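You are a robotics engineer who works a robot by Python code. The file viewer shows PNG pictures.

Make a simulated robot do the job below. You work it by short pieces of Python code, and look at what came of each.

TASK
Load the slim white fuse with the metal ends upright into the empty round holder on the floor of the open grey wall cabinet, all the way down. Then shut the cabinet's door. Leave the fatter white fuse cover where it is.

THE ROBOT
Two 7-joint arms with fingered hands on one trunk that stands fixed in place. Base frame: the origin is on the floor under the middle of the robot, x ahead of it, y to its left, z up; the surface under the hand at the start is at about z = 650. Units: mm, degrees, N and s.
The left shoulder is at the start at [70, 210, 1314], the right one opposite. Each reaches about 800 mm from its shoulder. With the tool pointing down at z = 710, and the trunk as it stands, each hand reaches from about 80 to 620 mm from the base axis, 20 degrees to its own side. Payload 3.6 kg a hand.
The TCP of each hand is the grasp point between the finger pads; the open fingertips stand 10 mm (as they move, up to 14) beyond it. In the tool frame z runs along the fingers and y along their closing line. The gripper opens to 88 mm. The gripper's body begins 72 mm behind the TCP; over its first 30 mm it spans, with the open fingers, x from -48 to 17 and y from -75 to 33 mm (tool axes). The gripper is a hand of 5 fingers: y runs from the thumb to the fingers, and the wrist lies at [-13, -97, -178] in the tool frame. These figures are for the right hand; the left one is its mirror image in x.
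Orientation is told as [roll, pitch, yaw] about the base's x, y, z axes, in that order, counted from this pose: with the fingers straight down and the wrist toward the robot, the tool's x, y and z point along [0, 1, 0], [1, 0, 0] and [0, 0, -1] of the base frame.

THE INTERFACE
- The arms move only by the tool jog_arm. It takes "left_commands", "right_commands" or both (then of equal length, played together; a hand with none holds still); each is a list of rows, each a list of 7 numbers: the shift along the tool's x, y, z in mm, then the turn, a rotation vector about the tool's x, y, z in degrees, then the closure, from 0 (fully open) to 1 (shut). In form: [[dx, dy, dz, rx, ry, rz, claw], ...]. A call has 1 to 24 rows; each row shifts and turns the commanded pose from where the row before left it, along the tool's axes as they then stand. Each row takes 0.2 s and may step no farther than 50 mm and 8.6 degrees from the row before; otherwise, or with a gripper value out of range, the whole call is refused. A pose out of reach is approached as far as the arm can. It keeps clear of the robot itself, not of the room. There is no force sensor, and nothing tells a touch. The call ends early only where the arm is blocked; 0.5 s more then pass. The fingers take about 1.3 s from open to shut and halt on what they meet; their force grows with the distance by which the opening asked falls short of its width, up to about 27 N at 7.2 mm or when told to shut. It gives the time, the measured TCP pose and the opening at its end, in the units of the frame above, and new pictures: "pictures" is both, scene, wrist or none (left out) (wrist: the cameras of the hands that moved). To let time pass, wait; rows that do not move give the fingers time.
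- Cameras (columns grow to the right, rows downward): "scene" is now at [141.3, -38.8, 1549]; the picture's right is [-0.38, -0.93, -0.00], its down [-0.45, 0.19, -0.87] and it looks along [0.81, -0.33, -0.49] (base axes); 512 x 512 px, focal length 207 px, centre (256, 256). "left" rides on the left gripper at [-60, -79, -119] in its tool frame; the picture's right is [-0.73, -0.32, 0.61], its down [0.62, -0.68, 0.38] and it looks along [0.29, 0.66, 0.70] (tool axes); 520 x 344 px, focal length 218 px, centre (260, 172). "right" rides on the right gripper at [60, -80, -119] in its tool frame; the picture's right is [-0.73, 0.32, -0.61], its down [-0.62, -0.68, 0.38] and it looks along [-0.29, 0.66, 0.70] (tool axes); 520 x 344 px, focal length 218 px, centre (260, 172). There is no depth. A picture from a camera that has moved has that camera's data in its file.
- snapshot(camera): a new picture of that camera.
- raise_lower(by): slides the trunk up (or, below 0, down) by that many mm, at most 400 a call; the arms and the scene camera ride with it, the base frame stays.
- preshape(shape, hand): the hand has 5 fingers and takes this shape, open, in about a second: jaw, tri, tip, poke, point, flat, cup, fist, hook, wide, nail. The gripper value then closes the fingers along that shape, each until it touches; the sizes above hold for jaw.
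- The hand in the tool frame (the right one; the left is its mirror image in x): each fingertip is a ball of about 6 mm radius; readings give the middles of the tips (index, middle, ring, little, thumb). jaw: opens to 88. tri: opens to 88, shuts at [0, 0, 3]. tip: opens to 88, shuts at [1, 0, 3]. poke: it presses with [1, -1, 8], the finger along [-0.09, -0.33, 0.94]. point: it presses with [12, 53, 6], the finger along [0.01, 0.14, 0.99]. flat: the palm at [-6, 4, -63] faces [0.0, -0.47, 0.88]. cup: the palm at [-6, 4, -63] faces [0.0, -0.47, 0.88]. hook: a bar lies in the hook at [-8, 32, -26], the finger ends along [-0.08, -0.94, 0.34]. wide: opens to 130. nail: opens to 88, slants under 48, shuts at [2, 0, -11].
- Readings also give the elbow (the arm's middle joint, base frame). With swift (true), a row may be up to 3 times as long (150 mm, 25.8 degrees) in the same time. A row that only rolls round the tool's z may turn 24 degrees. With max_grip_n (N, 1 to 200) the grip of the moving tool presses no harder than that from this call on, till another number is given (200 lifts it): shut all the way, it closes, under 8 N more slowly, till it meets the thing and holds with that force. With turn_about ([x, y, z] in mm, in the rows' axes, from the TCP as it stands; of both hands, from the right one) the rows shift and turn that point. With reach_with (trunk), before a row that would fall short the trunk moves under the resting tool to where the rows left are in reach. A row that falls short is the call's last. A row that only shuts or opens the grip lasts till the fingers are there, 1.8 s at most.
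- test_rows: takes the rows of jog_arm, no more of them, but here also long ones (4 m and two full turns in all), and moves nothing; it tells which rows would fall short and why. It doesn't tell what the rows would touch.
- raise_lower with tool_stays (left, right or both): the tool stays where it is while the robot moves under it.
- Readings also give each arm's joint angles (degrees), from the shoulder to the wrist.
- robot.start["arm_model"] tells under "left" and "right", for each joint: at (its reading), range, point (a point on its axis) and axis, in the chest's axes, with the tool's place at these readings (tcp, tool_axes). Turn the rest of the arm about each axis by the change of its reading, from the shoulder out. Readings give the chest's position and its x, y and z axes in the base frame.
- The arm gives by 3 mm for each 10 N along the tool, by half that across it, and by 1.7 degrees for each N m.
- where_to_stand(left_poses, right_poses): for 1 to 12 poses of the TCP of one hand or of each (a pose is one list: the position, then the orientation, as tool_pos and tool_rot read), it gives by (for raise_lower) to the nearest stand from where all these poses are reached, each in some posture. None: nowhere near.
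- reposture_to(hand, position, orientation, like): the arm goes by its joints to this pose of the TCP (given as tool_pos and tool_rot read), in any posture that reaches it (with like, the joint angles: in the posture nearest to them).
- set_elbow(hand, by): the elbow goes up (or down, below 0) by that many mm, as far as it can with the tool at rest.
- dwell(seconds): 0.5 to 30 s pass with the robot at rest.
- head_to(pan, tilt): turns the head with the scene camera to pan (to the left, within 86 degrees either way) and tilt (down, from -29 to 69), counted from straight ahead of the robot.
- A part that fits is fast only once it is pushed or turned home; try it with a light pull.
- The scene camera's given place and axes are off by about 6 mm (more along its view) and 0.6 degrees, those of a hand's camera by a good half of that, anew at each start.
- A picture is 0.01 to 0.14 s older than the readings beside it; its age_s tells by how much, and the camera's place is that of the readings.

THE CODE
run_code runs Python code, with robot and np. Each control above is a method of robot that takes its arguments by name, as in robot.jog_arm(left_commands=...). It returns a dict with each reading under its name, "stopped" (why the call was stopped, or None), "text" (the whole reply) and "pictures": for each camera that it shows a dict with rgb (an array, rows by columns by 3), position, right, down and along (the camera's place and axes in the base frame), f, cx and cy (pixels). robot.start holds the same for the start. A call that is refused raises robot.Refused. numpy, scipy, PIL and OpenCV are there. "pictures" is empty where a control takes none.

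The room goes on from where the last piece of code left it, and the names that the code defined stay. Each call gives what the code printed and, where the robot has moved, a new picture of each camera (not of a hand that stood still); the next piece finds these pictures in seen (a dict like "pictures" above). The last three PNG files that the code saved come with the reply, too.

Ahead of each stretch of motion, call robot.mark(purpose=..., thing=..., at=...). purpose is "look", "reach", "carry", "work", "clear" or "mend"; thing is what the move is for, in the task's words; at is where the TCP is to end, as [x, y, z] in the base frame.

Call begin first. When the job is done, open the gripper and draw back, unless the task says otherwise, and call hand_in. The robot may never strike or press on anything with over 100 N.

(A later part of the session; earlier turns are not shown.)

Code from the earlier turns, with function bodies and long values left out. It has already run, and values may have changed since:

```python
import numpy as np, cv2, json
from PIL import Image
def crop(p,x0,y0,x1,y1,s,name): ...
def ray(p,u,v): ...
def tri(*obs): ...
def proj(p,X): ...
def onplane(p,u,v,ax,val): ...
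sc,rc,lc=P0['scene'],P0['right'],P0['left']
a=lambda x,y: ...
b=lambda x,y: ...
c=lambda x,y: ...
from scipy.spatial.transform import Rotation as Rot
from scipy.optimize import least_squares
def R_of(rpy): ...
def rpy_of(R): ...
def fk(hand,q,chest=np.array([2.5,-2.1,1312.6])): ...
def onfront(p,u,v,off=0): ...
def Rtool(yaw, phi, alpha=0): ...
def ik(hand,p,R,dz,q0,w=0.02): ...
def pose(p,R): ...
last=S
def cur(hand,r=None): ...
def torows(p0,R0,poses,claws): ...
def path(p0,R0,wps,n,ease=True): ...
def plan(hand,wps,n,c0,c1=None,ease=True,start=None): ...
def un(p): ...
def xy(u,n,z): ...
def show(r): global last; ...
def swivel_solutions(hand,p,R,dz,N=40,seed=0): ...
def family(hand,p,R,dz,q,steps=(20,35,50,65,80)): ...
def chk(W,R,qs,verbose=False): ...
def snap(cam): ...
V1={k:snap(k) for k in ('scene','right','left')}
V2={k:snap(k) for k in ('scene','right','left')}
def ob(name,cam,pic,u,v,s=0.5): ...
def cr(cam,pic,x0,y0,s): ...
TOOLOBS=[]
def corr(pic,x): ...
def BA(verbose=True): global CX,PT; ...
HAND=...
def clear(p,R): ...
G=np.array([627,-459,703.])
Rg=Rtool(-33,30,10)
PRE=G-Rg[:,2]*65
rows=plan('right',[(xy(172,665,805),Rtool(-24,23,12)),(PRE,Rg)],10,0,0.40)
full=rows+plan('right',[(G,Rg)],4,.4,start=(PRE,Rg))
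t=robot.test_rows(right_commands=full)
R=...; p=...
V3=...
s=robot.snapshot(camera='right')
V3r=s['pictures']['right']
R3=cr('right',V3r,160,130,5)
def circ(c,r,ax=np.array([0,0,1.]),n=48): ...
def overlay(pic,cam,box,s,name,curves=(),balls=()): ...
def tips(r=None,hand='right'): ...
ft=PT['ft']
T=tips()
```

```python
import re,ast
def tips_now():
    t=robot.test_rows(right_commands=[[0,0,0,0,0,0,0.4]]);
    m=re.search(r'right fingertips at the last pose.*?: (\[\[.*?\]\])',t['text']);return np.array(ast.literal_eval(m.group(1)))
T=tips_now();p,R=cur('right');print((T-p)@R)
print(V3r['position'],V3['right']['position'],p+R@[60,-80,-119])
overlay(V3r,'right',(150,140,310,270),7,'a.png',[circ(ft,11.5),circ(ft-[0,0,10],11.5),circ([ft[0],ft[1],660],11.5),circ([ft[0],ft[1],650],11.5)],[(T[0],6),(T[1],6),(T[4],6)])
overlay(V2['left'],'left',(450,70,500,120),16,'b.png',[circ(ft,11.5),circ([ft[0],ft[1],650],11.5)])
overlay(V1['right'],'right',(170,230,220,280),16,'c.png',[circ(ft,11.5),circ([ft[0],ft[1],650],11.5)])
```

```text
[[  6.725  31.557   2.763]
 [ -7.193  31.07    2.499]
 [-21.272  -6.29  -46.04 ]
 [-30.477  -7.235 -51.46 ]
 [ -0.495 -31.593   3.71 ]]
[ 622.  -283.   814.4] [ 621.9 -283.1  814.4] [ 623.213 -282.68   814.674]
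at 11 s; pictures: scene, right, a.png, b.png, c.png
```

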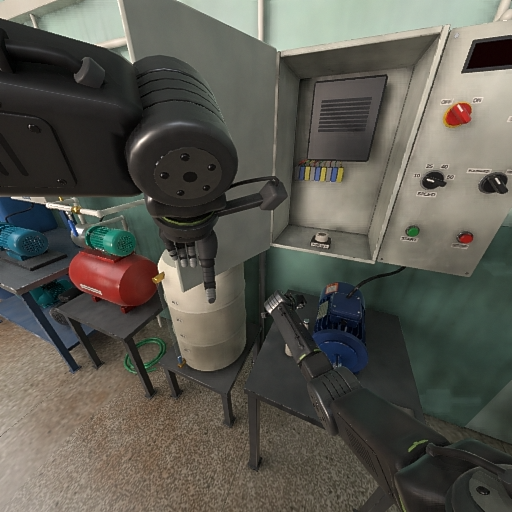

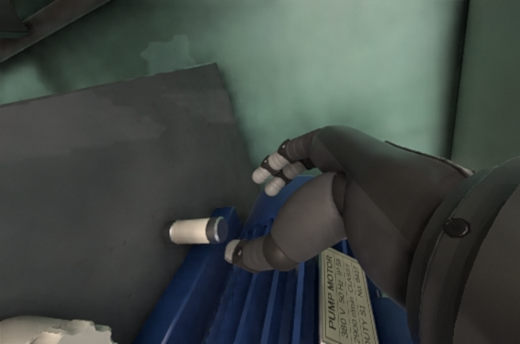

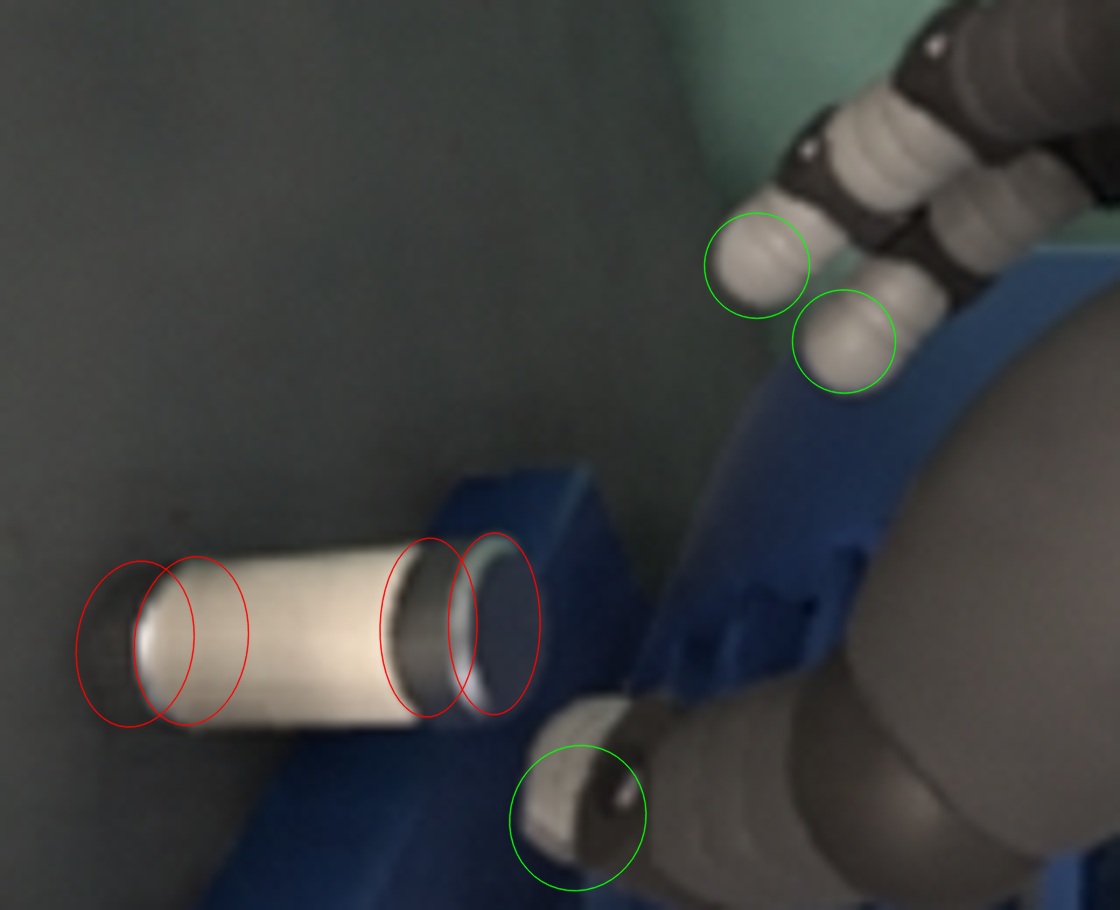

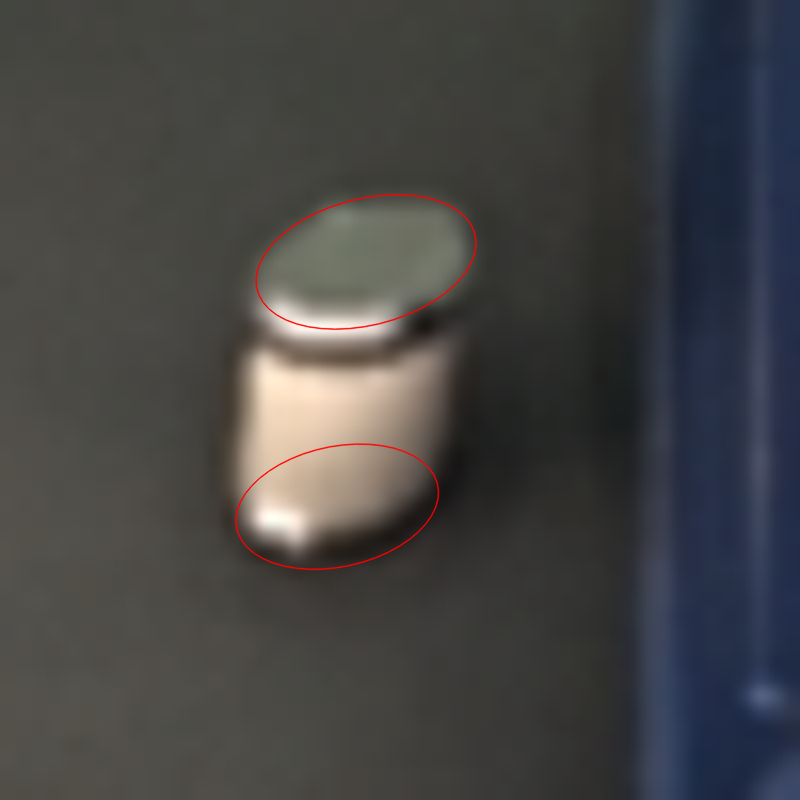

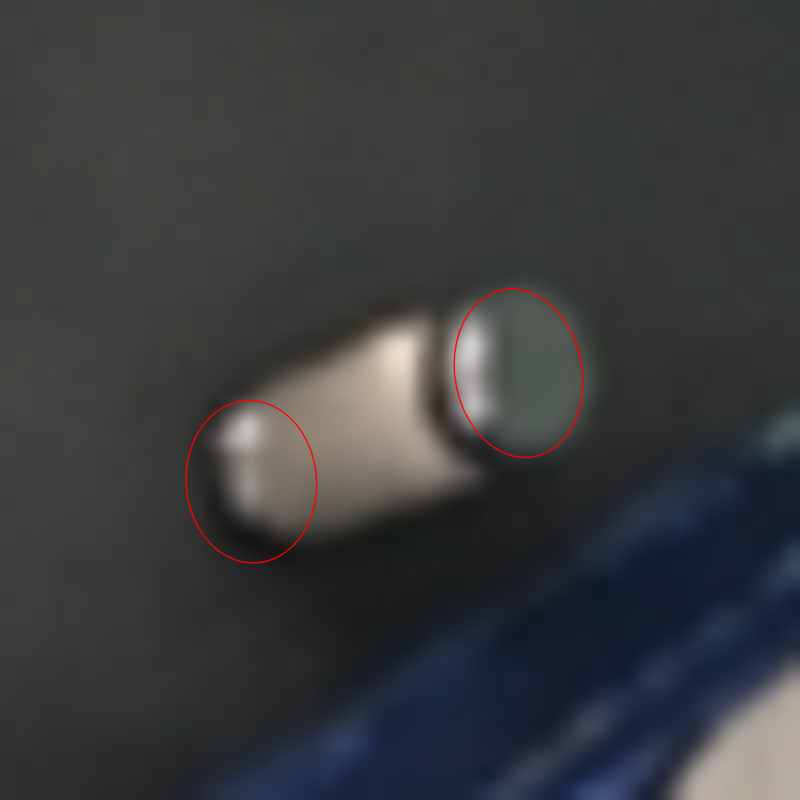

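```python
p,R=cur('right')
TOOLOBS.append((p+R@[6.9,31.3,2.7],'right',V3r,150+762/7,140+260/7,1.0))
TOOLOBS.append((p+R@[-7.1,31.1,2.6],'right',V3r,150+848/7,140+345/7,1.0))
BA(False);ft=PT['ft'];print(ft,CX['right'])
G=np.array([ft[0],ft[1]+0.7,ft[2]-15])-Rg[:,2]*3
print(G,clear(G,Rg))
robot.mark(purpose='reach',thing='slim white fuse',at=[float(x) for x in G])
rows=plan('right',[(G,Rg)],5,.4)
r=robot.jog_arm(right_commands=rows,pictures='both');show(r);V4=r['pictures'];V4r=snap('right')
T=tips()
overlay(V4r,'right',(160,140,320,280),7,'a.png',[circ(ft,11.5),circ(ft-[0,0,10],11.5),circ([ft[0],ft[1],660],11.5),circ([ft[0],ft[1],650],11.5)],[(T[0],6),(T[1],6),(T[4],6)])
```

```text
[ 629.951 -461.716  708.559] [ 0.791 -1.582 -0.517  0.023  0.292 -0.07 ]
[ 630.39  -459.512  696.118] {'little pip': 15, 'little dip': 13, 'ring': 26, 'palm a': 33, 'palm b': 28, 'palm c': 26, 'mid tip': 37, 'mid pip': 41, 'thumb': 38, 'thumb2': 35, 'flange': 33, 'wrist': 32, 'cam': 35}
max step 24.7 mm 0.2 deg
stopped None
time 12.3
left_tool_pos [405.8, -61.9, 1169.5]
left_tool_rot [0.1, 0.2, 0.1]
left_width 87.7
left_shape jaw
left_fingertips [[-4.9, 49.5, 1.6], [8.9, 50.1, 2.4], [23.3, 50.3, 0.2], [35.9, 48.6, -16.1], [-0.1, -50.0, 1.2]]
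left_joint angles [143.5, 10.8, -99.1, 102.1, 104.8, -81.1, 88.9]
left_elbow [255.6, 241.0, 1361.8]
right_tool_pos [629.8, -458.9, 696.8]
right_tool_rot [-29.9, -9.9, -33.0]
right_width 50.8
right_shape tri
right_fingertips [[6.7, 32.7, 3.5], [-7.6, 32.5, 2.7], [-21.1, -5.4, -46.5], [-30.0, -6.9, -51.9], [-0.7, -33.0, 1.7]]
right_joint angles [40.3, 14.0, -4.1, 41.8, -38.9, -56.8, 37.2]
right_elbow [285.4, -282.4, 904.9]
right joints allow a turn about the tool's z of [10.0, -70.0]
trunk travel left (down, up) [-650.0, 290.0]
chest position [4.1, -0.7, 1113.7]
chest axes [[1.0, 0.0, -0.0028], [0.0, 1.0, 0.0009], [0.0028, -0.0009, 1.0]]
head pan, tilt [-22.3, 29.0]
at 12 s; pictures: scene, right, a.png
```

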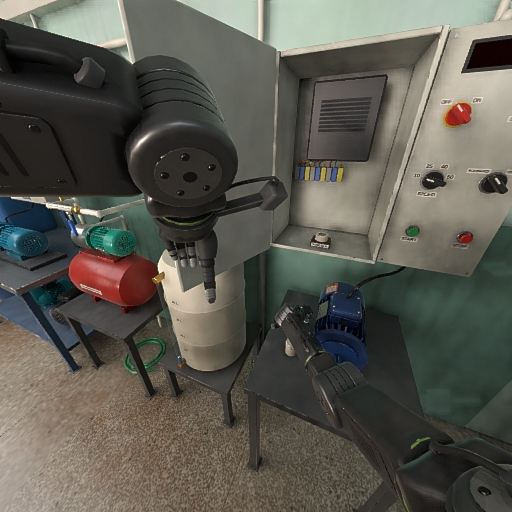

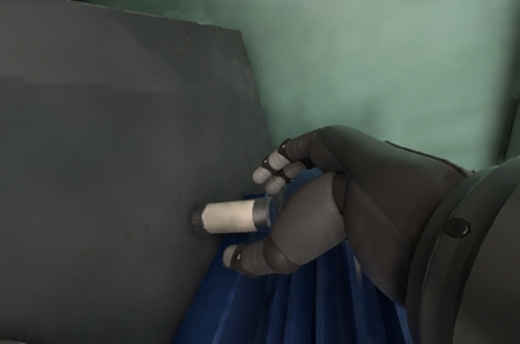

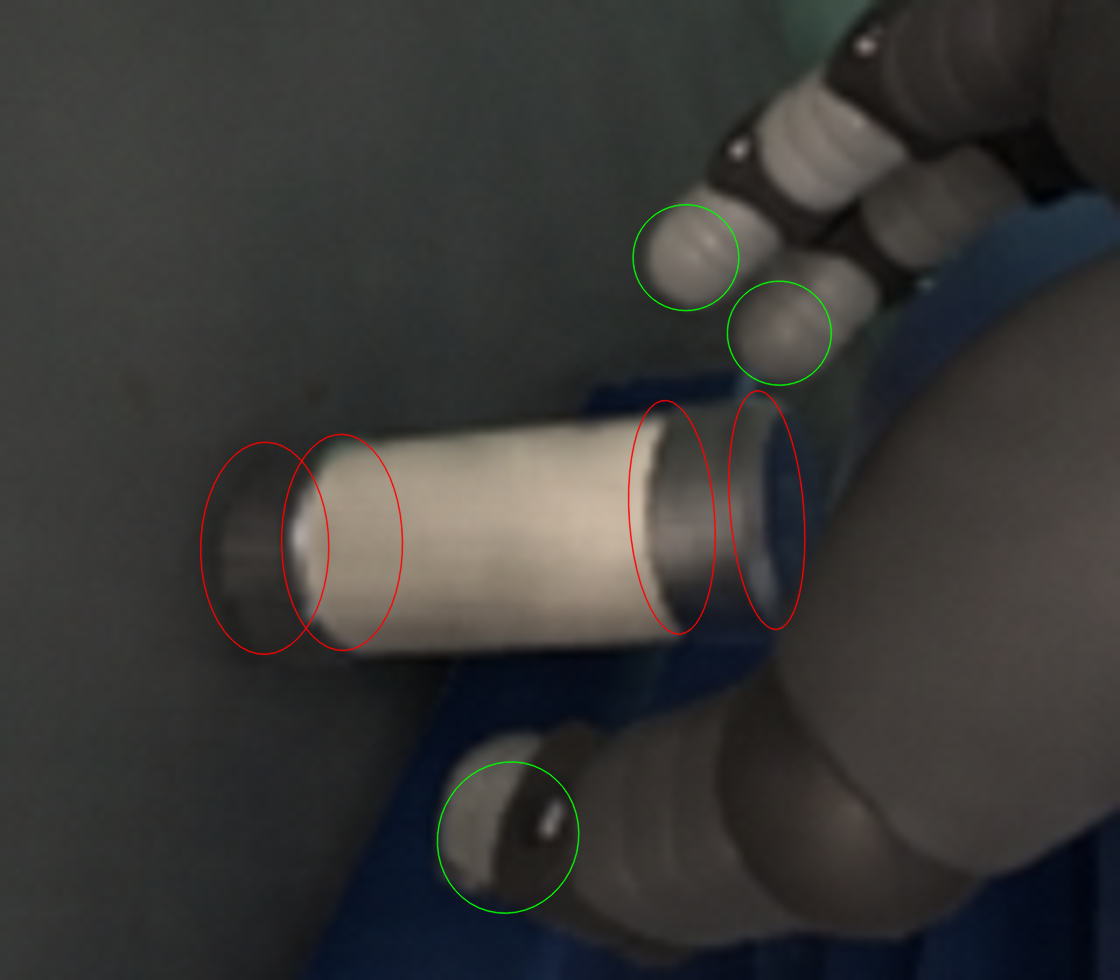

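```python
R4=cr('right',V4r,160,140,7);R3b=cr('right',V3r,150,140,7);R1b=cr('right',V1['right'],170,230,16);L2b=cr('left',V2['left'],450,70,16)
R4('ub',688,525,.4);R4('lb',352,549,.4);R3b('ub',437,633,.4);R3b('lb',193,645,.4)
R1b('ub',480,393,.4);R1b('lb',292,462,.4);L2b('ub',357,300,.5);L2b('lb',340,470,.5)
R4('ft',787,518,.7)
ob('tb','right',V4r,240,29.5,.7)
BA()
p,R=cur('right')
for k in ('ft','ub','lb'): print(k,R.T@(PT[k]-p))
```

```text
{'scene': array([1.055, 2.346, 3.532, 0.363, 0.074, 0.133]), 'right': array([ 0.854, -1.7  ,  1.109, -0.024,  0.287, -0.071]), 'left': array([ 1.102,  0.618, -1.348,  0.126,  0.186,  0.351])}
bl [ 699.9 -483.  1027.1] un [ 153.4  836.4 1027.1] sd [2.2 2.4 1.5]
br [ 651.6 -528.2 1026.4] un [  87.3  834.3 1026.4] sd [2.  2.4 1.4]
cbl [ 775.3 -358.1 1000.4] un [ 295.   801.4 1000.4] sd [2.9 2.3 1.5]
cbr [ 525.5 -609.6 1001.9] un [ -59.5  802.7 1001.9] sd [3.4 4.4 5.3]
ct [ 568.6 -355.8  701.2] un [150.4 653.6 701.2] sd [1.6 1.9 2.1]
f1 [ 521.8 -399.7  658.8] un [ 86.3 651.6 658.8] sd [ 5.4  8.5 18.7]
f2 [ 660.7 -539.1  680. ] un [ 86.  848.4 680. ] sd [1.5 3.2 2.5]
ft [ 629.8 -461.3  709.7] un [119.1 771.5 709.7] sd [0.8 1.7 1.1]
ht [ 699.9 -529.8 1051.3] un [ 120.3  869.5 1051.3] sd [2.  2.2 2. ]
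lb [ 629.2 -460.1  662.1] un [119.5 770.3 662.1] sd [0.8 1.8 1.3]
p1 [ 560.  -446.4  785.7] un [ 80.4 711.7 785.7] sd [ 5.2  6.6 10.7]
p2 [ 611.1 -497.4  791.7] un [ 80.4 783.8 791.7] sd [0.9 2.  1. ]
s1 [ 509.8 -456.8  891.1] un [ 37.5 683.5 891.1] sd [1.3 2.1 1.8]
s2 [ 510.1 -559.7  888.3] un [-35.1 756.5 888.3] sd [1.9 2.6 3.6]
s3 [ 458.7 -507.4  891.1] un [-34.4 683.2 891.1] sd [1.7 2.2 3.3]
s4 [ 560.9 -507.6  891.2] un [ 37.7 755.5 891.2] sd [1.4 2.5 2. ]
tb [ 899.  -537.4  652.5] un [ 255.7 1015.7  652.5] sd [3.7 3.5 2.1]
ub [ 629.3 -461.6  700.2] un [118.6 771.3 700.2] sd [0.7 1.7 0.9]
  res ft right [0.6 0.6]
  res ft right [-1.1 -0.9]
ft [-7.997  3.508 -9.813]
ub [-3.757  1.563 -1.475]
lb [15.855 -5.803 30.326]
at 12 s; pictures: none, as the robot has not moved
```

```python
r=robot.jog_arm(right_commands=[[0,0,0,0,0,0,1]],max_grip_n=6,pictures='wrist');show(r)
V5r=snap('right');T=tips()
fa=(PT['ft']+PT['ub']+PT['lb'])/3
cyl=lambda c:[circ([c[0],c[1],z],11.2) for z in (710,700,662,652)]
overlay(V5r,'right',(160,140,320,280),7,'a.png',cyl(fa),[(T[0],6),(T[1],6),(T[4],6)])
```

```text
stopped None
time 14.3
left_tool_pos [405.8, -61.8, 1169.5]
left_tool_rot [0.1, 0.2, 0.1]
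left_width 87.7
left_shape jaw
left_fingertips [[-4.9, 49.5, 1.6], [8.9, 50.1, 2.4], [23.3, 50.3, 0.2], [35.9, 48.6, -16.1], [-0.1, -50.0, 1.2]]
left_joint angles [143.5, 10.8, -99.1, 102.1, 104.8, -81.0, 88.9]
left_elbow [255.6, 241.0, 1361.8]
right_tool_pos [630.0, -458.8, 697.2]
right_tool_rot [-29.9, -9.9, -33.0]
right_width 14.4
right_shape tri
right_fingertips [[8.5, 10.3, 3.8], [-7.6, 13.2, 4.2], [-21.1, -5.4, -46.5], [-30.0, -6.9, -51.9], [0.3, -20.0, 2.8]]
right_joint angles [40.3, 14.0, -4.1, 41.8, -38.9, -56.8, 37.2]
right_elbow [285.4, -282.4, 904.9]
right joints allow a turn about the tool's z of [10.0, -70.0]
trunk travel left (down, up) [-650.0, 290.0]
chest position [4.0, -0.7, 1113.7]
chest axes [[1.0, 0.0, -0.0028], [0.0, 1.0, 0.0009], [0.0028, -0.0009, 1.0]]
head pan, tilt [-22.3, 29.0]
at 14 s; pictures: scene, right, a.png
```

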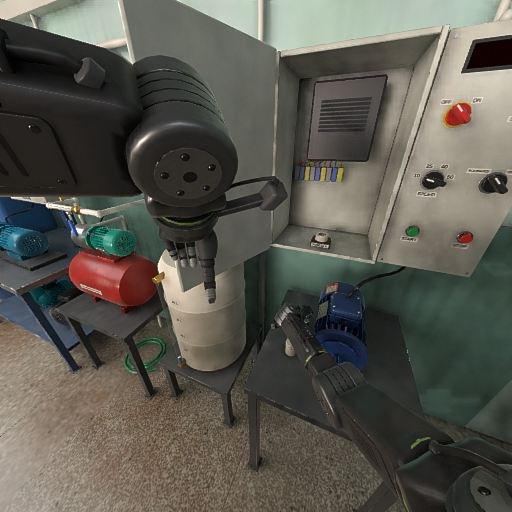

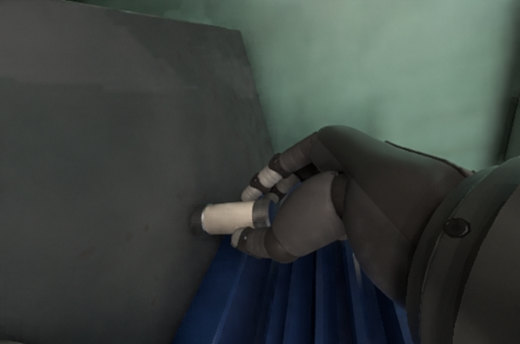

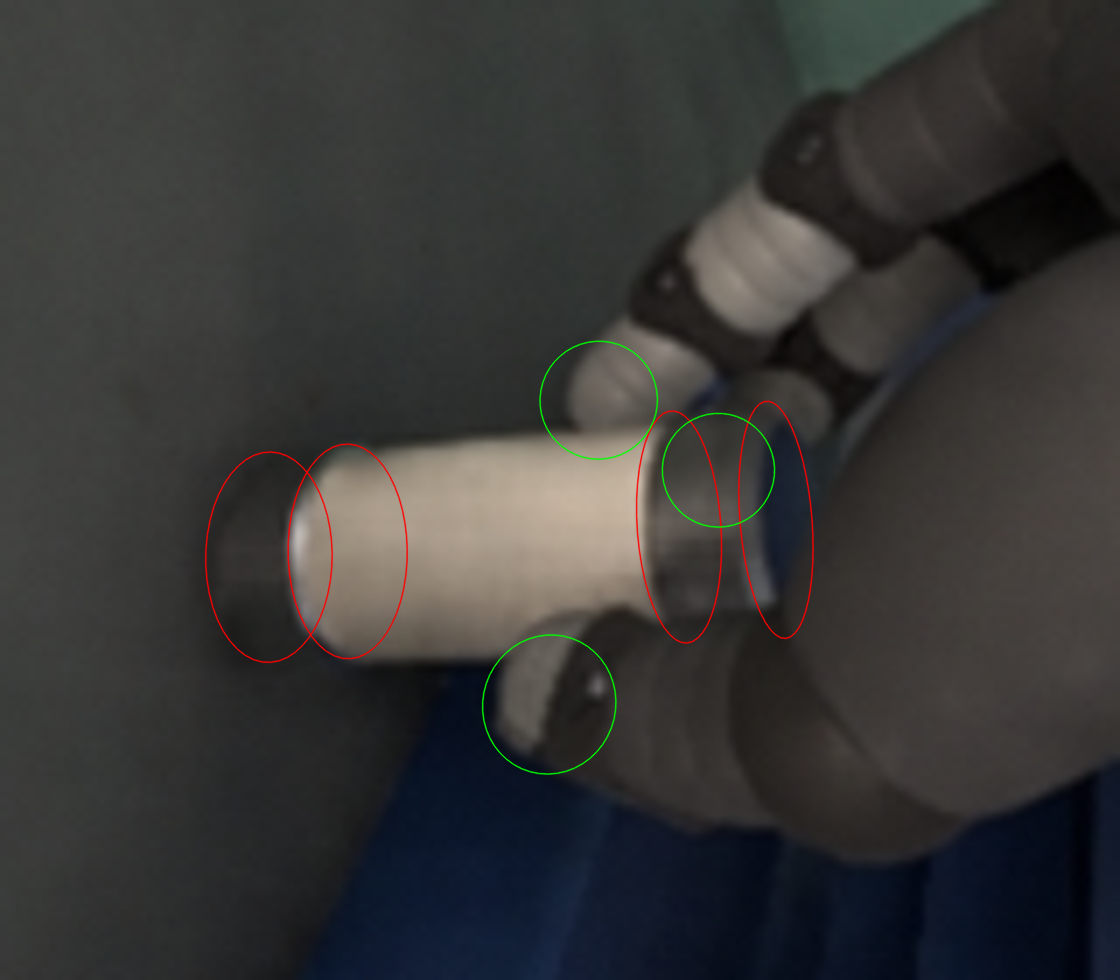

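```python
p,R=cur('right');Gp,GR=p.copy(),R.copy()
HT=PT['ht'].copy()
Rh=Rtool(3,30,10)
OV=np.array([HT[0],HT[1],HT[2]+58])
FR=xy(122,815,1116)
wps=[(xy(135,760,745),Rg),(xy(150,725,860),Rtool(-27,28,14)),(xy(148,705,1000),Rtool(-15,22,24)),(xy(138,722,1095),Rtool(-5,22,24)),(FR,Rh)]
rows=plan('right',wps,18,1)
t=robot.test_rows(right_commands=rows+plan('right',[(OV,Rh),(OV-[0,0,40],Rh)],5,1,start=(FR,Rh)));print(t['text'])
wps=[(xy(135,760,745),Rg),(xy(150,725,860),Rtool(-27,30,10)),(xy(148,705,1000),Rtool(-15,30,10)),(xy(138,722,1095),Rtool(-5,30,10)),(FR,Rh)]
rows=plan('right',wps,18,1)
t=robot.test_rows(right_commands=rows+plan('right',[(OV,Rh),(OV-[0,0,40],Rh)],5,1,start=(FR,Rh)));print(t['text'])
for dz in (100,150,200,250):
    o=np.array([0,0,dz])
    wps=[(xy(135,760,745),Rg),(xy(150,725,820),Rtool(-27,30,10)),(xy(138,722,1095)-o,Rtool(-5,30,10)),(FR-o,Rh)]
    rows=plan('right',wps,18,1)
    t=robot.test_rows(right_commands=rows+plan('right',[(OV-o,Rh),(OV-o-[0,0,40],Rh)],5,1,start=(FR-o,Rh)));print(dz,t['text'].split('\n')[0])
```

```text
max step 35.7 mm 5.5 deg
max step 28.9 mm 0.0 deg
every row is in reach
right fingertips at the last pose, as now bent (base frame): [[710.0, -524.0, 1063.0], [713.0, -537.0, 1072.0], [685.0, -525.0, 1117.0], [682.0, -530.0, 1127.0], [680.0, -532.0, 1063.0]]
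max step 35.7 mm 3.3 deg
max step 28.9 mm 0.0 deg
every row is in reach
right fingertips at the last pose, as now bent (base frame): [[711.0, -524.0, 1063.0], [713.0, -537.0, 1071.0], [685.0, -525.0, 1117.0], [682.0, -530.0, 1127.0], [681.0, -532.0, 1063.0]]
max step 30.1 mm 3.2 deg
max step 28.9 mm 0.0 deg
100 every row is in reach
max step 25.8 mm 3.9 deg
max step 28.9 mm 0.0 deg
150 every row is in reach
max step 25.6 mm 3.9 deg
max step 28.9 mm 0.0 deg
200 every row is in reach
max step 26.0 mm 3.9 deg
max step 28.9 mm 0.0 deg
250 every row is in reach
at 14 s; pictures: scene
```

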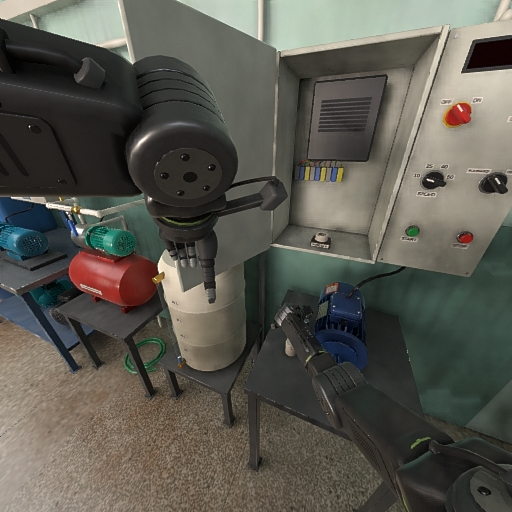

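```python
FR=xy(122,810,1114)
wps=[(xy(130,766,742),Rg),(xy(150,728,860),Rtool(-27,28,14)),(xy(148,705,1000),Rtool(-15,24,22)),(xy(138,722,1092),Rtool(-5,24,22)),(FR,Rh)]
rows=plan('right',wps,19,1)
p,R=cur('right')
for row in rows:
    p=p+R@row[:3];R=R@Rot.from_rotvec(row[3:6],degrees=True).as_matrix();cl=clear(p,R);k=min(cl,key=cl.get)
    H=np.array([np.r_[un(p+R@np.array(h,float)),rad] for h,rad in list(HAND.values())+[([21,-10,40],12)]])
    dcab=(np.linalg.norm(np.c_[np.maximum(801-H[:,1],0),np.maximum(np.abs(H[:,2]-1006)-6,0)],axis=1)-H[:,3]).min()
    print(un(p).round(),k,cl[k],'cab edge %.0f'%dcab)
robot.mark(purpose='carry',thing='slim white fuse',at=[float(HT[0]),float(HT[1]),1072.0])
r=robot.jog_arm(right_commands=rows,max_grip_n=7,pictures='both');show(r)
V6r=snap('right');V6s=snap('scene');T=tips()
crop(V6r,150,120,330,290,6,'a.png');crop(V6s,280,180,380,270,10,'b.png')
```

```text
max step 32.7 mm 4.8 deg
[123. 770. 705.] little dip 14 cab edge 173
[127. 768. 726.] little dip 18 cab edge 160
[133. 763. 755.] little dip 30 cab edge 148
[138. 756. 783.] thumb 35 cab edge 129
[143. 746. 811.] thumb 46 cab edge 105
[148. 735. 839.] thumb 60 cab edge 87
[151. 726. 866.] thumb 75 cab edge 75
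[152. 718. 894.] thumb 85 cab edge 71
[152. 713. 923.] thumb 86 cab edge 60
[151. 709. 952.] thumb 94 cab edge 59
[149. 706. 983.] thumb 109 cab edge 63
[ 147.  704. 1015.] thumb 130 cab edge 66
[ 144.  706. 1048.] thumb 155 cab edge 78
[ 141.  712. 1077.] thumb 179 cab edge 75
[ 137.  728. 1097.] thumb 196 cab edge 68
[ 132.  752. 1108.] thumb 206 cab edge 56
[ 126.  783. 1113.] thumb 211 cab edge 45
[ 123.  803. 1114.] thumb 213 cab edge 43
[ 122.  810. 1114.] thumb 214 cab edge 44
stopped None
time 18.8
left_tool_pos [405.9, -61.8, 1169.4]
left_tool_rot [0.1, 0.2, 0.1]
left_width 87.7
left_shape jaw
left_fingertips [[-4.9, 49.5, 1.6], [8.9, 50.1, 2.4], [23.3, 50.3, 0.2], [35.9, 48.6, -16.1], [-0.1, -50.0, 1.2]]
left_joint angles [143.5, 10.8, -99.1, 102.2, 104.8, -81.0, 89.0]
left_elbow [253.5, 237.3, 1361.5]
right_tool_pos [660.7, -484.8, 1112.1]
right_tool_rot [-30.2, -9.8, 3.5]
right_width 15.1
right_shape tri
right_fingertips [[7.9, 11.1, 4.0], [-7.1, 11.8, 2.5], [-22.0, -4.0, -54.9], [-31.4, -5.1, -59.1], [-0.2, -17.4, 2.3]]
right_joint angles [80.2, 0.7, 42.4, 70.9, -34.3, -79.5, -60.4]
right_elbow [375.8, -231.4, 1083.8]
right joints allow a turn about the tool's z of [100.0, -50.0]
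trunk travel left (down, up) [-650.0, 290.0]
chest position [4.4, -0.7, 1114.1]
chest axes [[1.0, 0.0, -0.0032], [0.0, 1.0, 0.0009], [0.0032, -0.0009, 1.0]]
head pan, tilt [-22.3, 29.0]
at 19 s; pictures: scene, right, a.png, b.png
```

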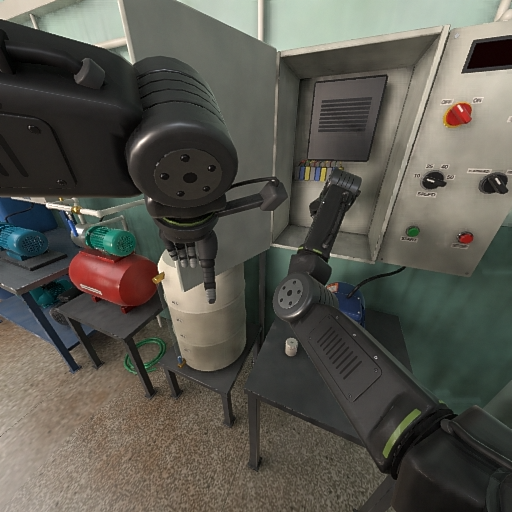

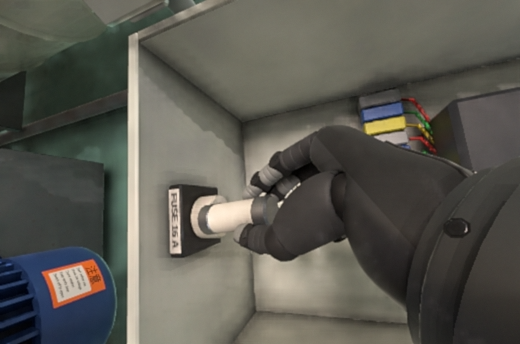

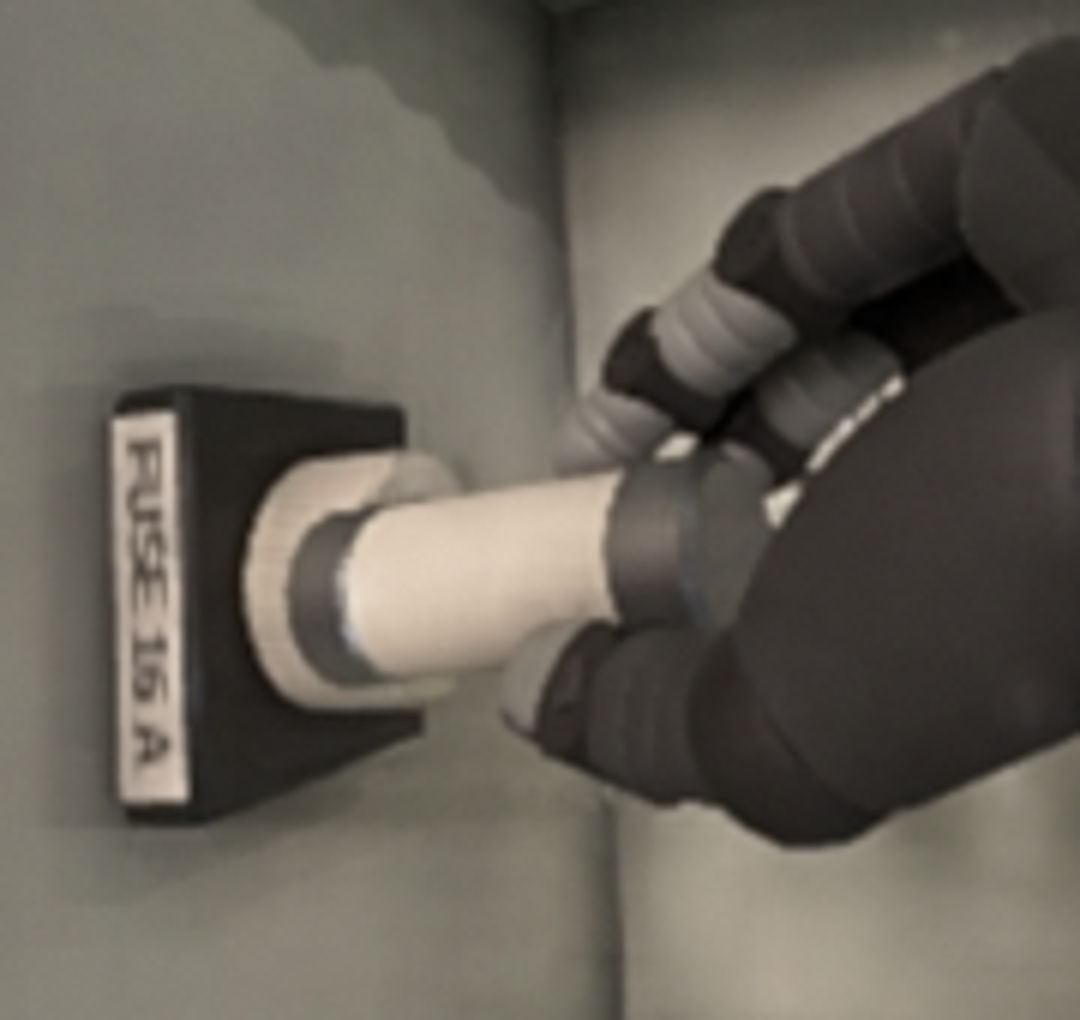

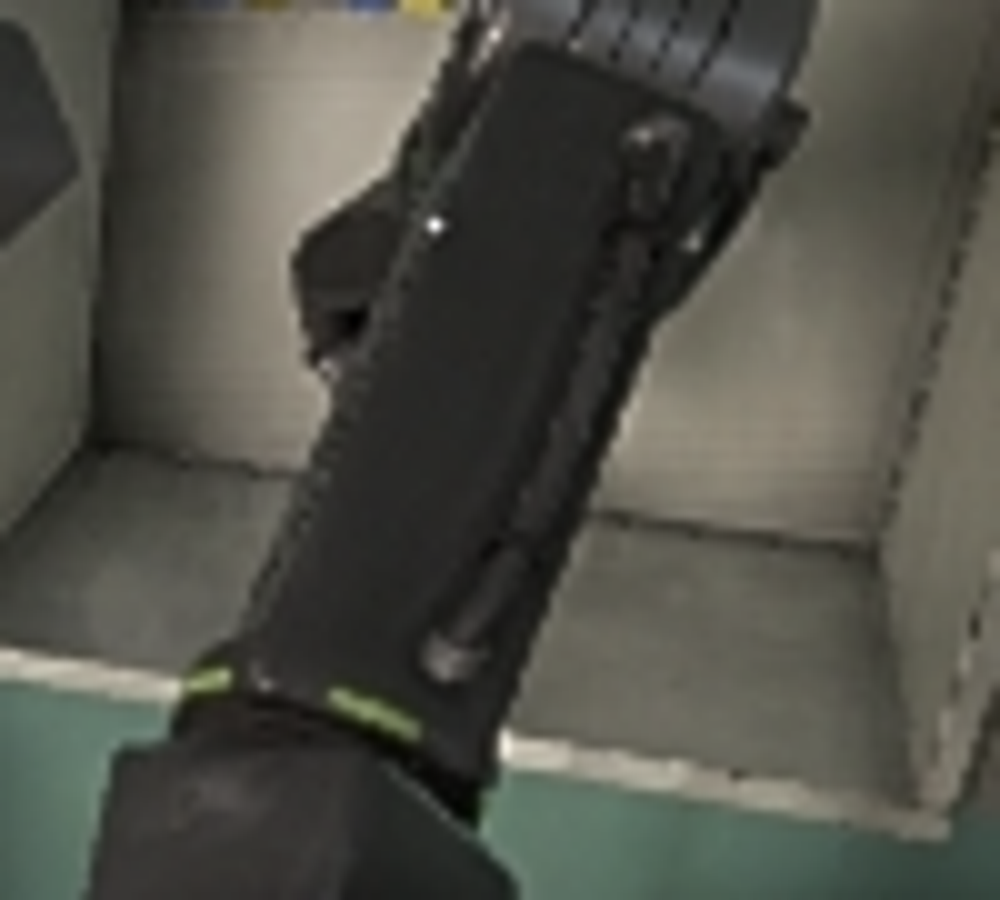

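```python
from scipy.ndimage import map_coordinates, gaussian_filter
crop(V6r,190,180,290,250,12,'a.png');crop(V4r,185,180,285,250,12,'b.png');crop(V3r,150,195,250,265,12,'c.png')
```

```text
at 19 s; pictures: a.png, b.png, c.png
```

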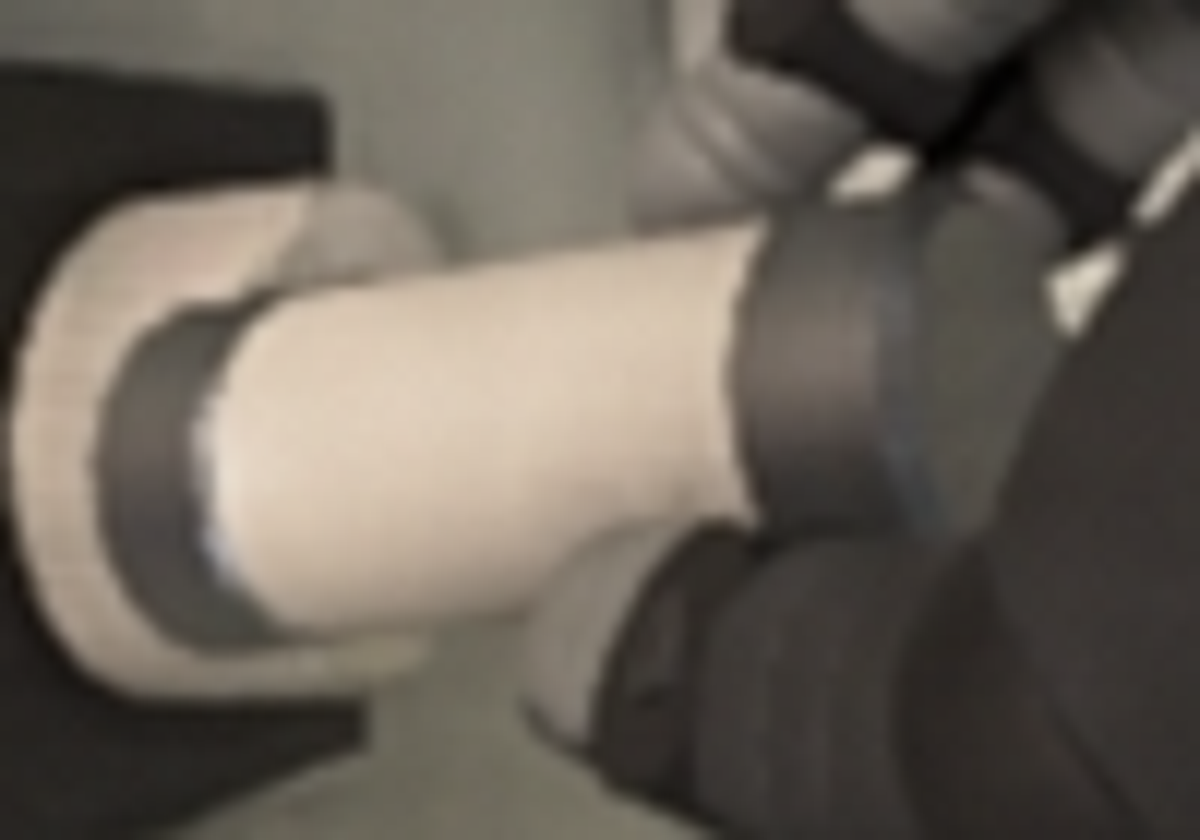

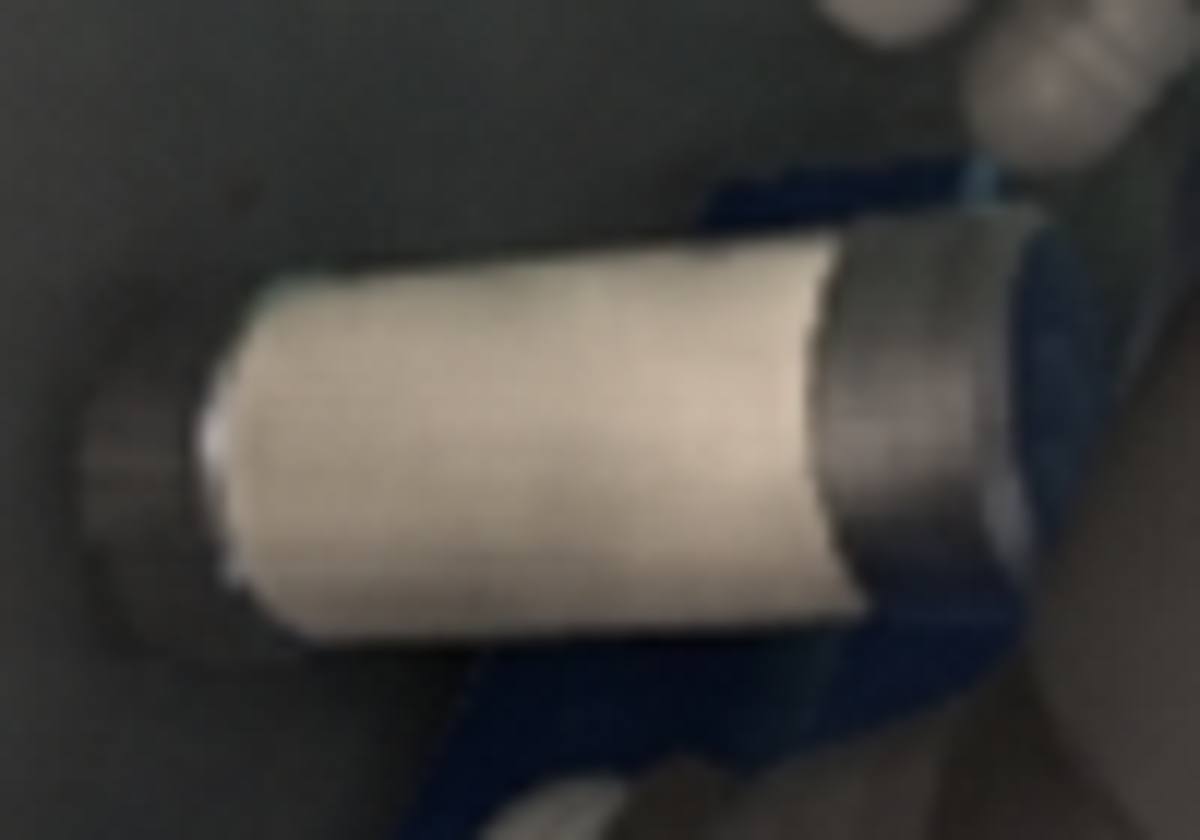

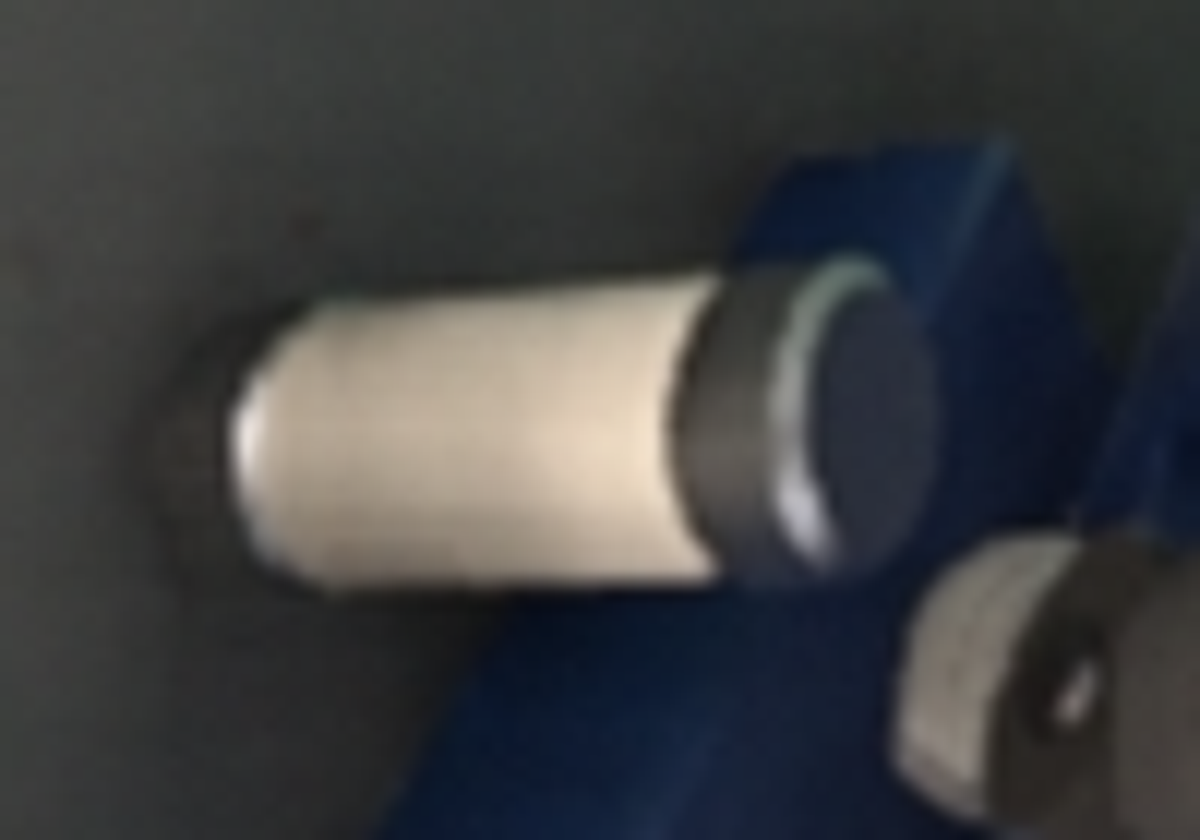

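```python
def P2(pts,x0,y0,s): return np.array(pts,float)/s+[x0,y0]
def sil_res(p,pts,U,a,r):
    out=[]
    for u,v in pts:
        o,d=ray(p,u,v);n=np.cross(d,a);n/=np.linalg.norm(n)
        out.append((abs((U-o)@n)-r)*p['f']/np.linalg.norm(U-o))
    return np.array(out)
def projN(p,X):
    d=np.asarray(X)-p['position'];z=d@p['along'];return np.c_[p['cx']+p['f']*(d@p['right'])/z,p['cy']+p['f']*(d@p['down'])/z]
def circ_res(p,pts,C,a,r,side=0):
    X=np.array(circ(C,r,a,241));Q=projN(p,X);out=[]
    toward=p['position']-C;toward-=a*(toward@a);toward/=np.linalg.norm(toward)
    ok=np.ones(240,bool) if side==0 else (side*((X[:-1]-C)@toward)>-0.35*r)
    cq=projN(p,[C])[0]
    for q in pts:
        A=Q[:-1];D=Q[1:]-A;t=np.clip(((q-A)*D).sum(1)/(D*D).sum(1),0,1);E=q-(A+t[:,None]*D);dist=np.linalg.norm(E,axis=1);dist[~ok]=1e9;i=dist.argmin()
        out.append(dist[i]*np.sign(E[i]@(A[i]-cq)))
    return np.array(out)
E4=dict(sil=P2([(350,277),(500,262),(650,248),(800,234),(350,643),(500,637),(650,628),(830,616)],185,180,12),
 ub=P2([(835,255),(812,330),(808,400),(815,480),(835,550),(862,595)],185,180,12),lb=P2([(197,450),(215,370),(222,570),(270,615)],185,180,12),
 bot=P2([(80,470)],185,180,12),top=P2([(1010,330),(1012,420),(1030,520)],185,180,12))
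E3=dict(sil=P2([(380,297),(520,287),(700,273),(380,591),(520,589),(700,586)],150,195,12),ub=P2([(712,285),(680,340),(667,420),(675,500),(710,565)],150,195,12),
 lb=P2([(228,440),(245,375),(250,555)],150,195,12),top=P2([(812,400),(825,320),(830,520)],150,195,12),topfar=P2([(940,420),(915,310),(915,530)],150,195,12))
E6=dict(sil=P2([(320,288),(450,268),(600,243),(750,220),(350,632),(430,622),(510,612)],190,180,12),ub=P2([(765,235),(740,300),(728,380),(735,450),(755,510)],190,180,12),
 lb=P2([(193,450),(205,390),(215,570),(265,615)],190,180,12),bot=P2([(97,470),(108,385),(140,335),(190,305),(108,555),(150,620),(215,650)],190,180,12),top=P2([(920,260),(917,350),(925,440),(950,510)],190,180,12))
def fuse_res(p,E,U,a,D):
    rb,rc,Lb,Lbot,Ltop,rt=D;res=[sil_res(p,E['sil'],U,a,rb)]
    if 'ub' in E: res.append(circ_res(p,E['ub'],U,a,rc,1))
    if 'lb' in E: res.append(circ_res(p,E['lb'],U+a*Lb,a,rc,1))
    if 'bot' in E: res.append(circ_res(p,E['bot'],U+a*Lbot,a,rc,1))
    if 'top' in E: res.append(circ_res(p,E['top'],U-a*Ltop,a,rt,1)*.6)
    if 'topfar' in E: res.append(circ_res(p,E['topfar'],U-a*Ltop,a,rt+.3,-1)*.6)
    return np.concatenate(res)
c3,c4,c6=[corr(v,CX['right']) for v in (V3r,V4r,V6r)]
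dn=np.array([0,0,-1.])
def f(x): return np.r_[fuse_res(c3,E3,x[:3],dn,x[3:]),fuse_res(c4,E4,x[:3],dn,x[3:]),(x[4]-x[3]-.4)/.5]
rr=least_squares(f,np.r_[PT['ub'],11,11.5,39,48,10,10]);print(rr.x,np.abs(rr.fun).max(),rr.fun.std());DIM=rr.x[3:];U0=rr.x[:3]
def adir(x): a=np.array([x[0],x[1],-1.]);return a/np.linalg.norm(a)
def fit_fuse(c,E,U,D=None):
    D=DIM if D is None else D
    rr=least_squares(lambda x:fuse_res(c,E,x[:3],adir(x[3:]),D),np.r_[U,0,0]);sd=np.sqrt(np.diag(np.linalg.inv(rr.jac.T@rr.jac)))*0.3
    print('U',rr.x[:3],'tilt deg',np.degrees(np.arctan(rr.x[3:])),'sd',sd[:3],np.degrees(sd[3:]),'rms',rr.fun.std());return rr.x[:3],adir(rr.x[3:])
fit_fuse(c4,E4,U0);fit_fuse(c3,E3,U0)
p,R=cur('right');U,a=fit_fuse(c6,E6,p+[0,0,3]);print('tool',R.T@(U-p),R.T@a,'was',GR.T@(U0-Gp),GR.T@dn)
T=tips()
for i in (0,1,4):
    d=T[i]-U;print(i,'along',d@a,'radial',np.linalg.norm(d-a*(d@a)))
```

```text
[ 629.244 -459.755  701.358   11.006   11.231   38.468   46.647   10.726
    9.725] 1.5810309187851104 0.4503500469492021
U [ 629.252 -461.34   700.617] tilt deg [0.158 0.105] sd [0.157 1.133 0.596] [0.27  0.787] rms 0.34835273957772384
U [ 629.309 -456.369  703.695] tilt deg [0.019 0.848] sd [0.129 1.187 0.879] [0.345 0.633] rms 0.1731335628068614
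U [ 662.527 -489.169 1115.085] tilt deg [ 2.99  -6.519] sd [0.932 0.962 0.664] [0.559 0.487] rms 0.224834127426505
tool [-5.212  2.042 -0.064] [ 0.395 -0.125  0.91 ] was [-3.103  0.603 -2.963] [ 0.491 -0.172  0.854]
0 along 7.7491926825304684 radial 14.506333186356162
1 along 0.37013213842658726 radial 10.257657486341541
4 along 6.556315079399004 radial 19.123539255298724
at 19 s; pictures: none, as the robot has not moved
```

```python
R6=cr('right',V6r,150,120,6)
R6('bl',178,387,.5);R6('br',197,821,.5)
ob('cbl','right',V6r,128.3,35,.8)
BA()
c6=corr(V6r,CX['right'])
zb=(PT['bl'][2]+PT['br'][2])/2
cs=[onplane(c6,150+x/6,120+y/6,2,zb) for x,y in ((178,387),(197,821),(403,407),(422,735))]
for q in cs: print(q,un(q))
print('centre',np.mean(cs,0),un(np.mean(cs,0)))
EH6=dict(bot=P2([(8,450),(25,340),(65,255),(110,213),(25,570),(65,650),(120,695)],190,180,12),sil=P2([(160,195),(300,180),(180,700),(330,697)],190,180,12),
  near=P2([(305,215),(280,260)],190,180,12),far=P2([(380,190),(420,220),(445,255),(425,660)],190,180,12))
up=-dn
def hres(c,E,x):
    C=np.array([x[0],x[1],zb]);Ct=C+up*x[3];res=[circ_res(c,E['bot'],C,up,x[2],1),sil_res(c,E['sil'],C,up,x[2])]
    if 'near' in E: res.append(circ_res(c,E['near'],Ct,up,x[2],1))
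    if 'far' in E: res.append(circ_res(c,E['far'],Ct,up,x[2],-1))
    return np.concatenate(res)
rr=least_squares(lambda x:hres(c6,EH6,x),[700,-530,21,24]);HX=rr.x;print('holder',HX,un([HX[0],HX[1],zb]),rr.fun.std())
Ht=np.array([HX[0],HX[1],zb+HX[3]])
hc=lambda ri=13:[circ(Ht,HX[2]),circ(Ht,ri),circ([HX[0],HX[1],zb],HX[2])]
overlay(rc,'right',(205,160,245,200),22,'a.png',hc())
overlay(lc,'left',(450,0,510,40),16,'b.png',hc())
overlay(V2['right'],'right',(440,105,500,170),14,'c.png',hc())
```

```text
{'scene': array([0.621, 1.95 , 1.253, 0.387, 0.023, 0.076]), 'right': array([ 0.678, -1.643,  0.166,  0.066,  0.277, -0.191]), 'left': array([ 0.213,  0.901, -2.865,  0.073,  0.148,  0.308])}
bl [ 700.2 -482.1 1027.9] un [ 154.3  836.  1027.9] sd [1.6 1.5 1.2]
br [ 653.4 -529.9 1028. ] un [  87.4  836.7 1028. ] sd [1.4 1.7 1.2]
cbl [ 777.6 -356.3 1002. ] un [ 297.9  801.8 1002. ] sd [1.9 1.4 1.3]
cbr [ 525.3 -608.9 1003.3] un [ -59.2  802.  1003.3] sd [3.4 4.3 5.2]
ct [ 568.3 -355.3  701.6] un [150.6 653.1 701.6] sd [1.4 1.7 2. ]
f1 [ 521.  -398.5  661.3] un [ 86.6 650.1 661.3] sd [ 5.3  8.3 18.3]
f2 [ 661.  -539.   679.9] un [ 86.3 848.6 679.9] sd [1.5 3.  2.4]
ft [ 629.8 -460.9  709.8] un [119.4 771.3 709.8] sd [0.8 1.4 1. ]
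ht [ 699.9 -528.9 1052.3] un [ 120.9  868.9 1052.3] sd [1.9 1.9 1.9]
lb [ 629.1 -459.8  662. ] un [119.7 770.  662. ] sd [0.7 1.5 1.2]
p1 [ 559.5 -445.5  787.1] un [ 80.6 710.7 787.1] sd [ 5.2  6.5 10.7]
p2 [ 611.2 -497.2  791.9] un [ 80.6 783.8 791.9] sd [1.  1.8 0.9]
s1 [ 509.7 -456.4  891.7] un [ 37.7 683.1 891.7] sd [1.2 1.9 1.7]
s2 [ 510.  -559.3  889.3] un [-34.9 756.1 889.3] sd [1.9 2.4 3.5]
s3 [ 458.6 -507.2  891.9] un [-34.4 682.9 891.9] sd [1.6 2.1 3.2]
s4 [ 560.9 -507.1  891.8] un [ 38.  755.2 891.8] sd [1.4 2.3 1.9]
tb [ 900.2 -536.9  651.9] un [ 256.9 1016.2  651.9] sd [3.7 3.3 2.1]
ub [ 629.2 -461.2  700.1] un [118.8 771.1 700.1] sd [0.7 1.4 0.8]
  res br left [ 0.5 -2. ]
  res ft right [0.7 0.5]
  res ft right [-1.1 -1. ]
[ 700.202 -481.986 1027.936] [ 154.301  835.933 1027.936]
[ 653.512 -530.192 1027.936] [  87.2    837.005 1027.936]
[ 747.942 -530.439 1027.936] [ 153.798  903.952 1027.936]
[ 701.013 -577.376 1027.936] [  87.425  903.957 1027.936]
centre [ 700.667 -529.998 1027.936] [ 120.681  870.212 1027.936]
holder [ 701.701 -531.836   21.982   22.173] [ 120.113  872.243 1027.936] 0.4087712250673101
at 19 s; pictures: a.png, b.png, c.png
```

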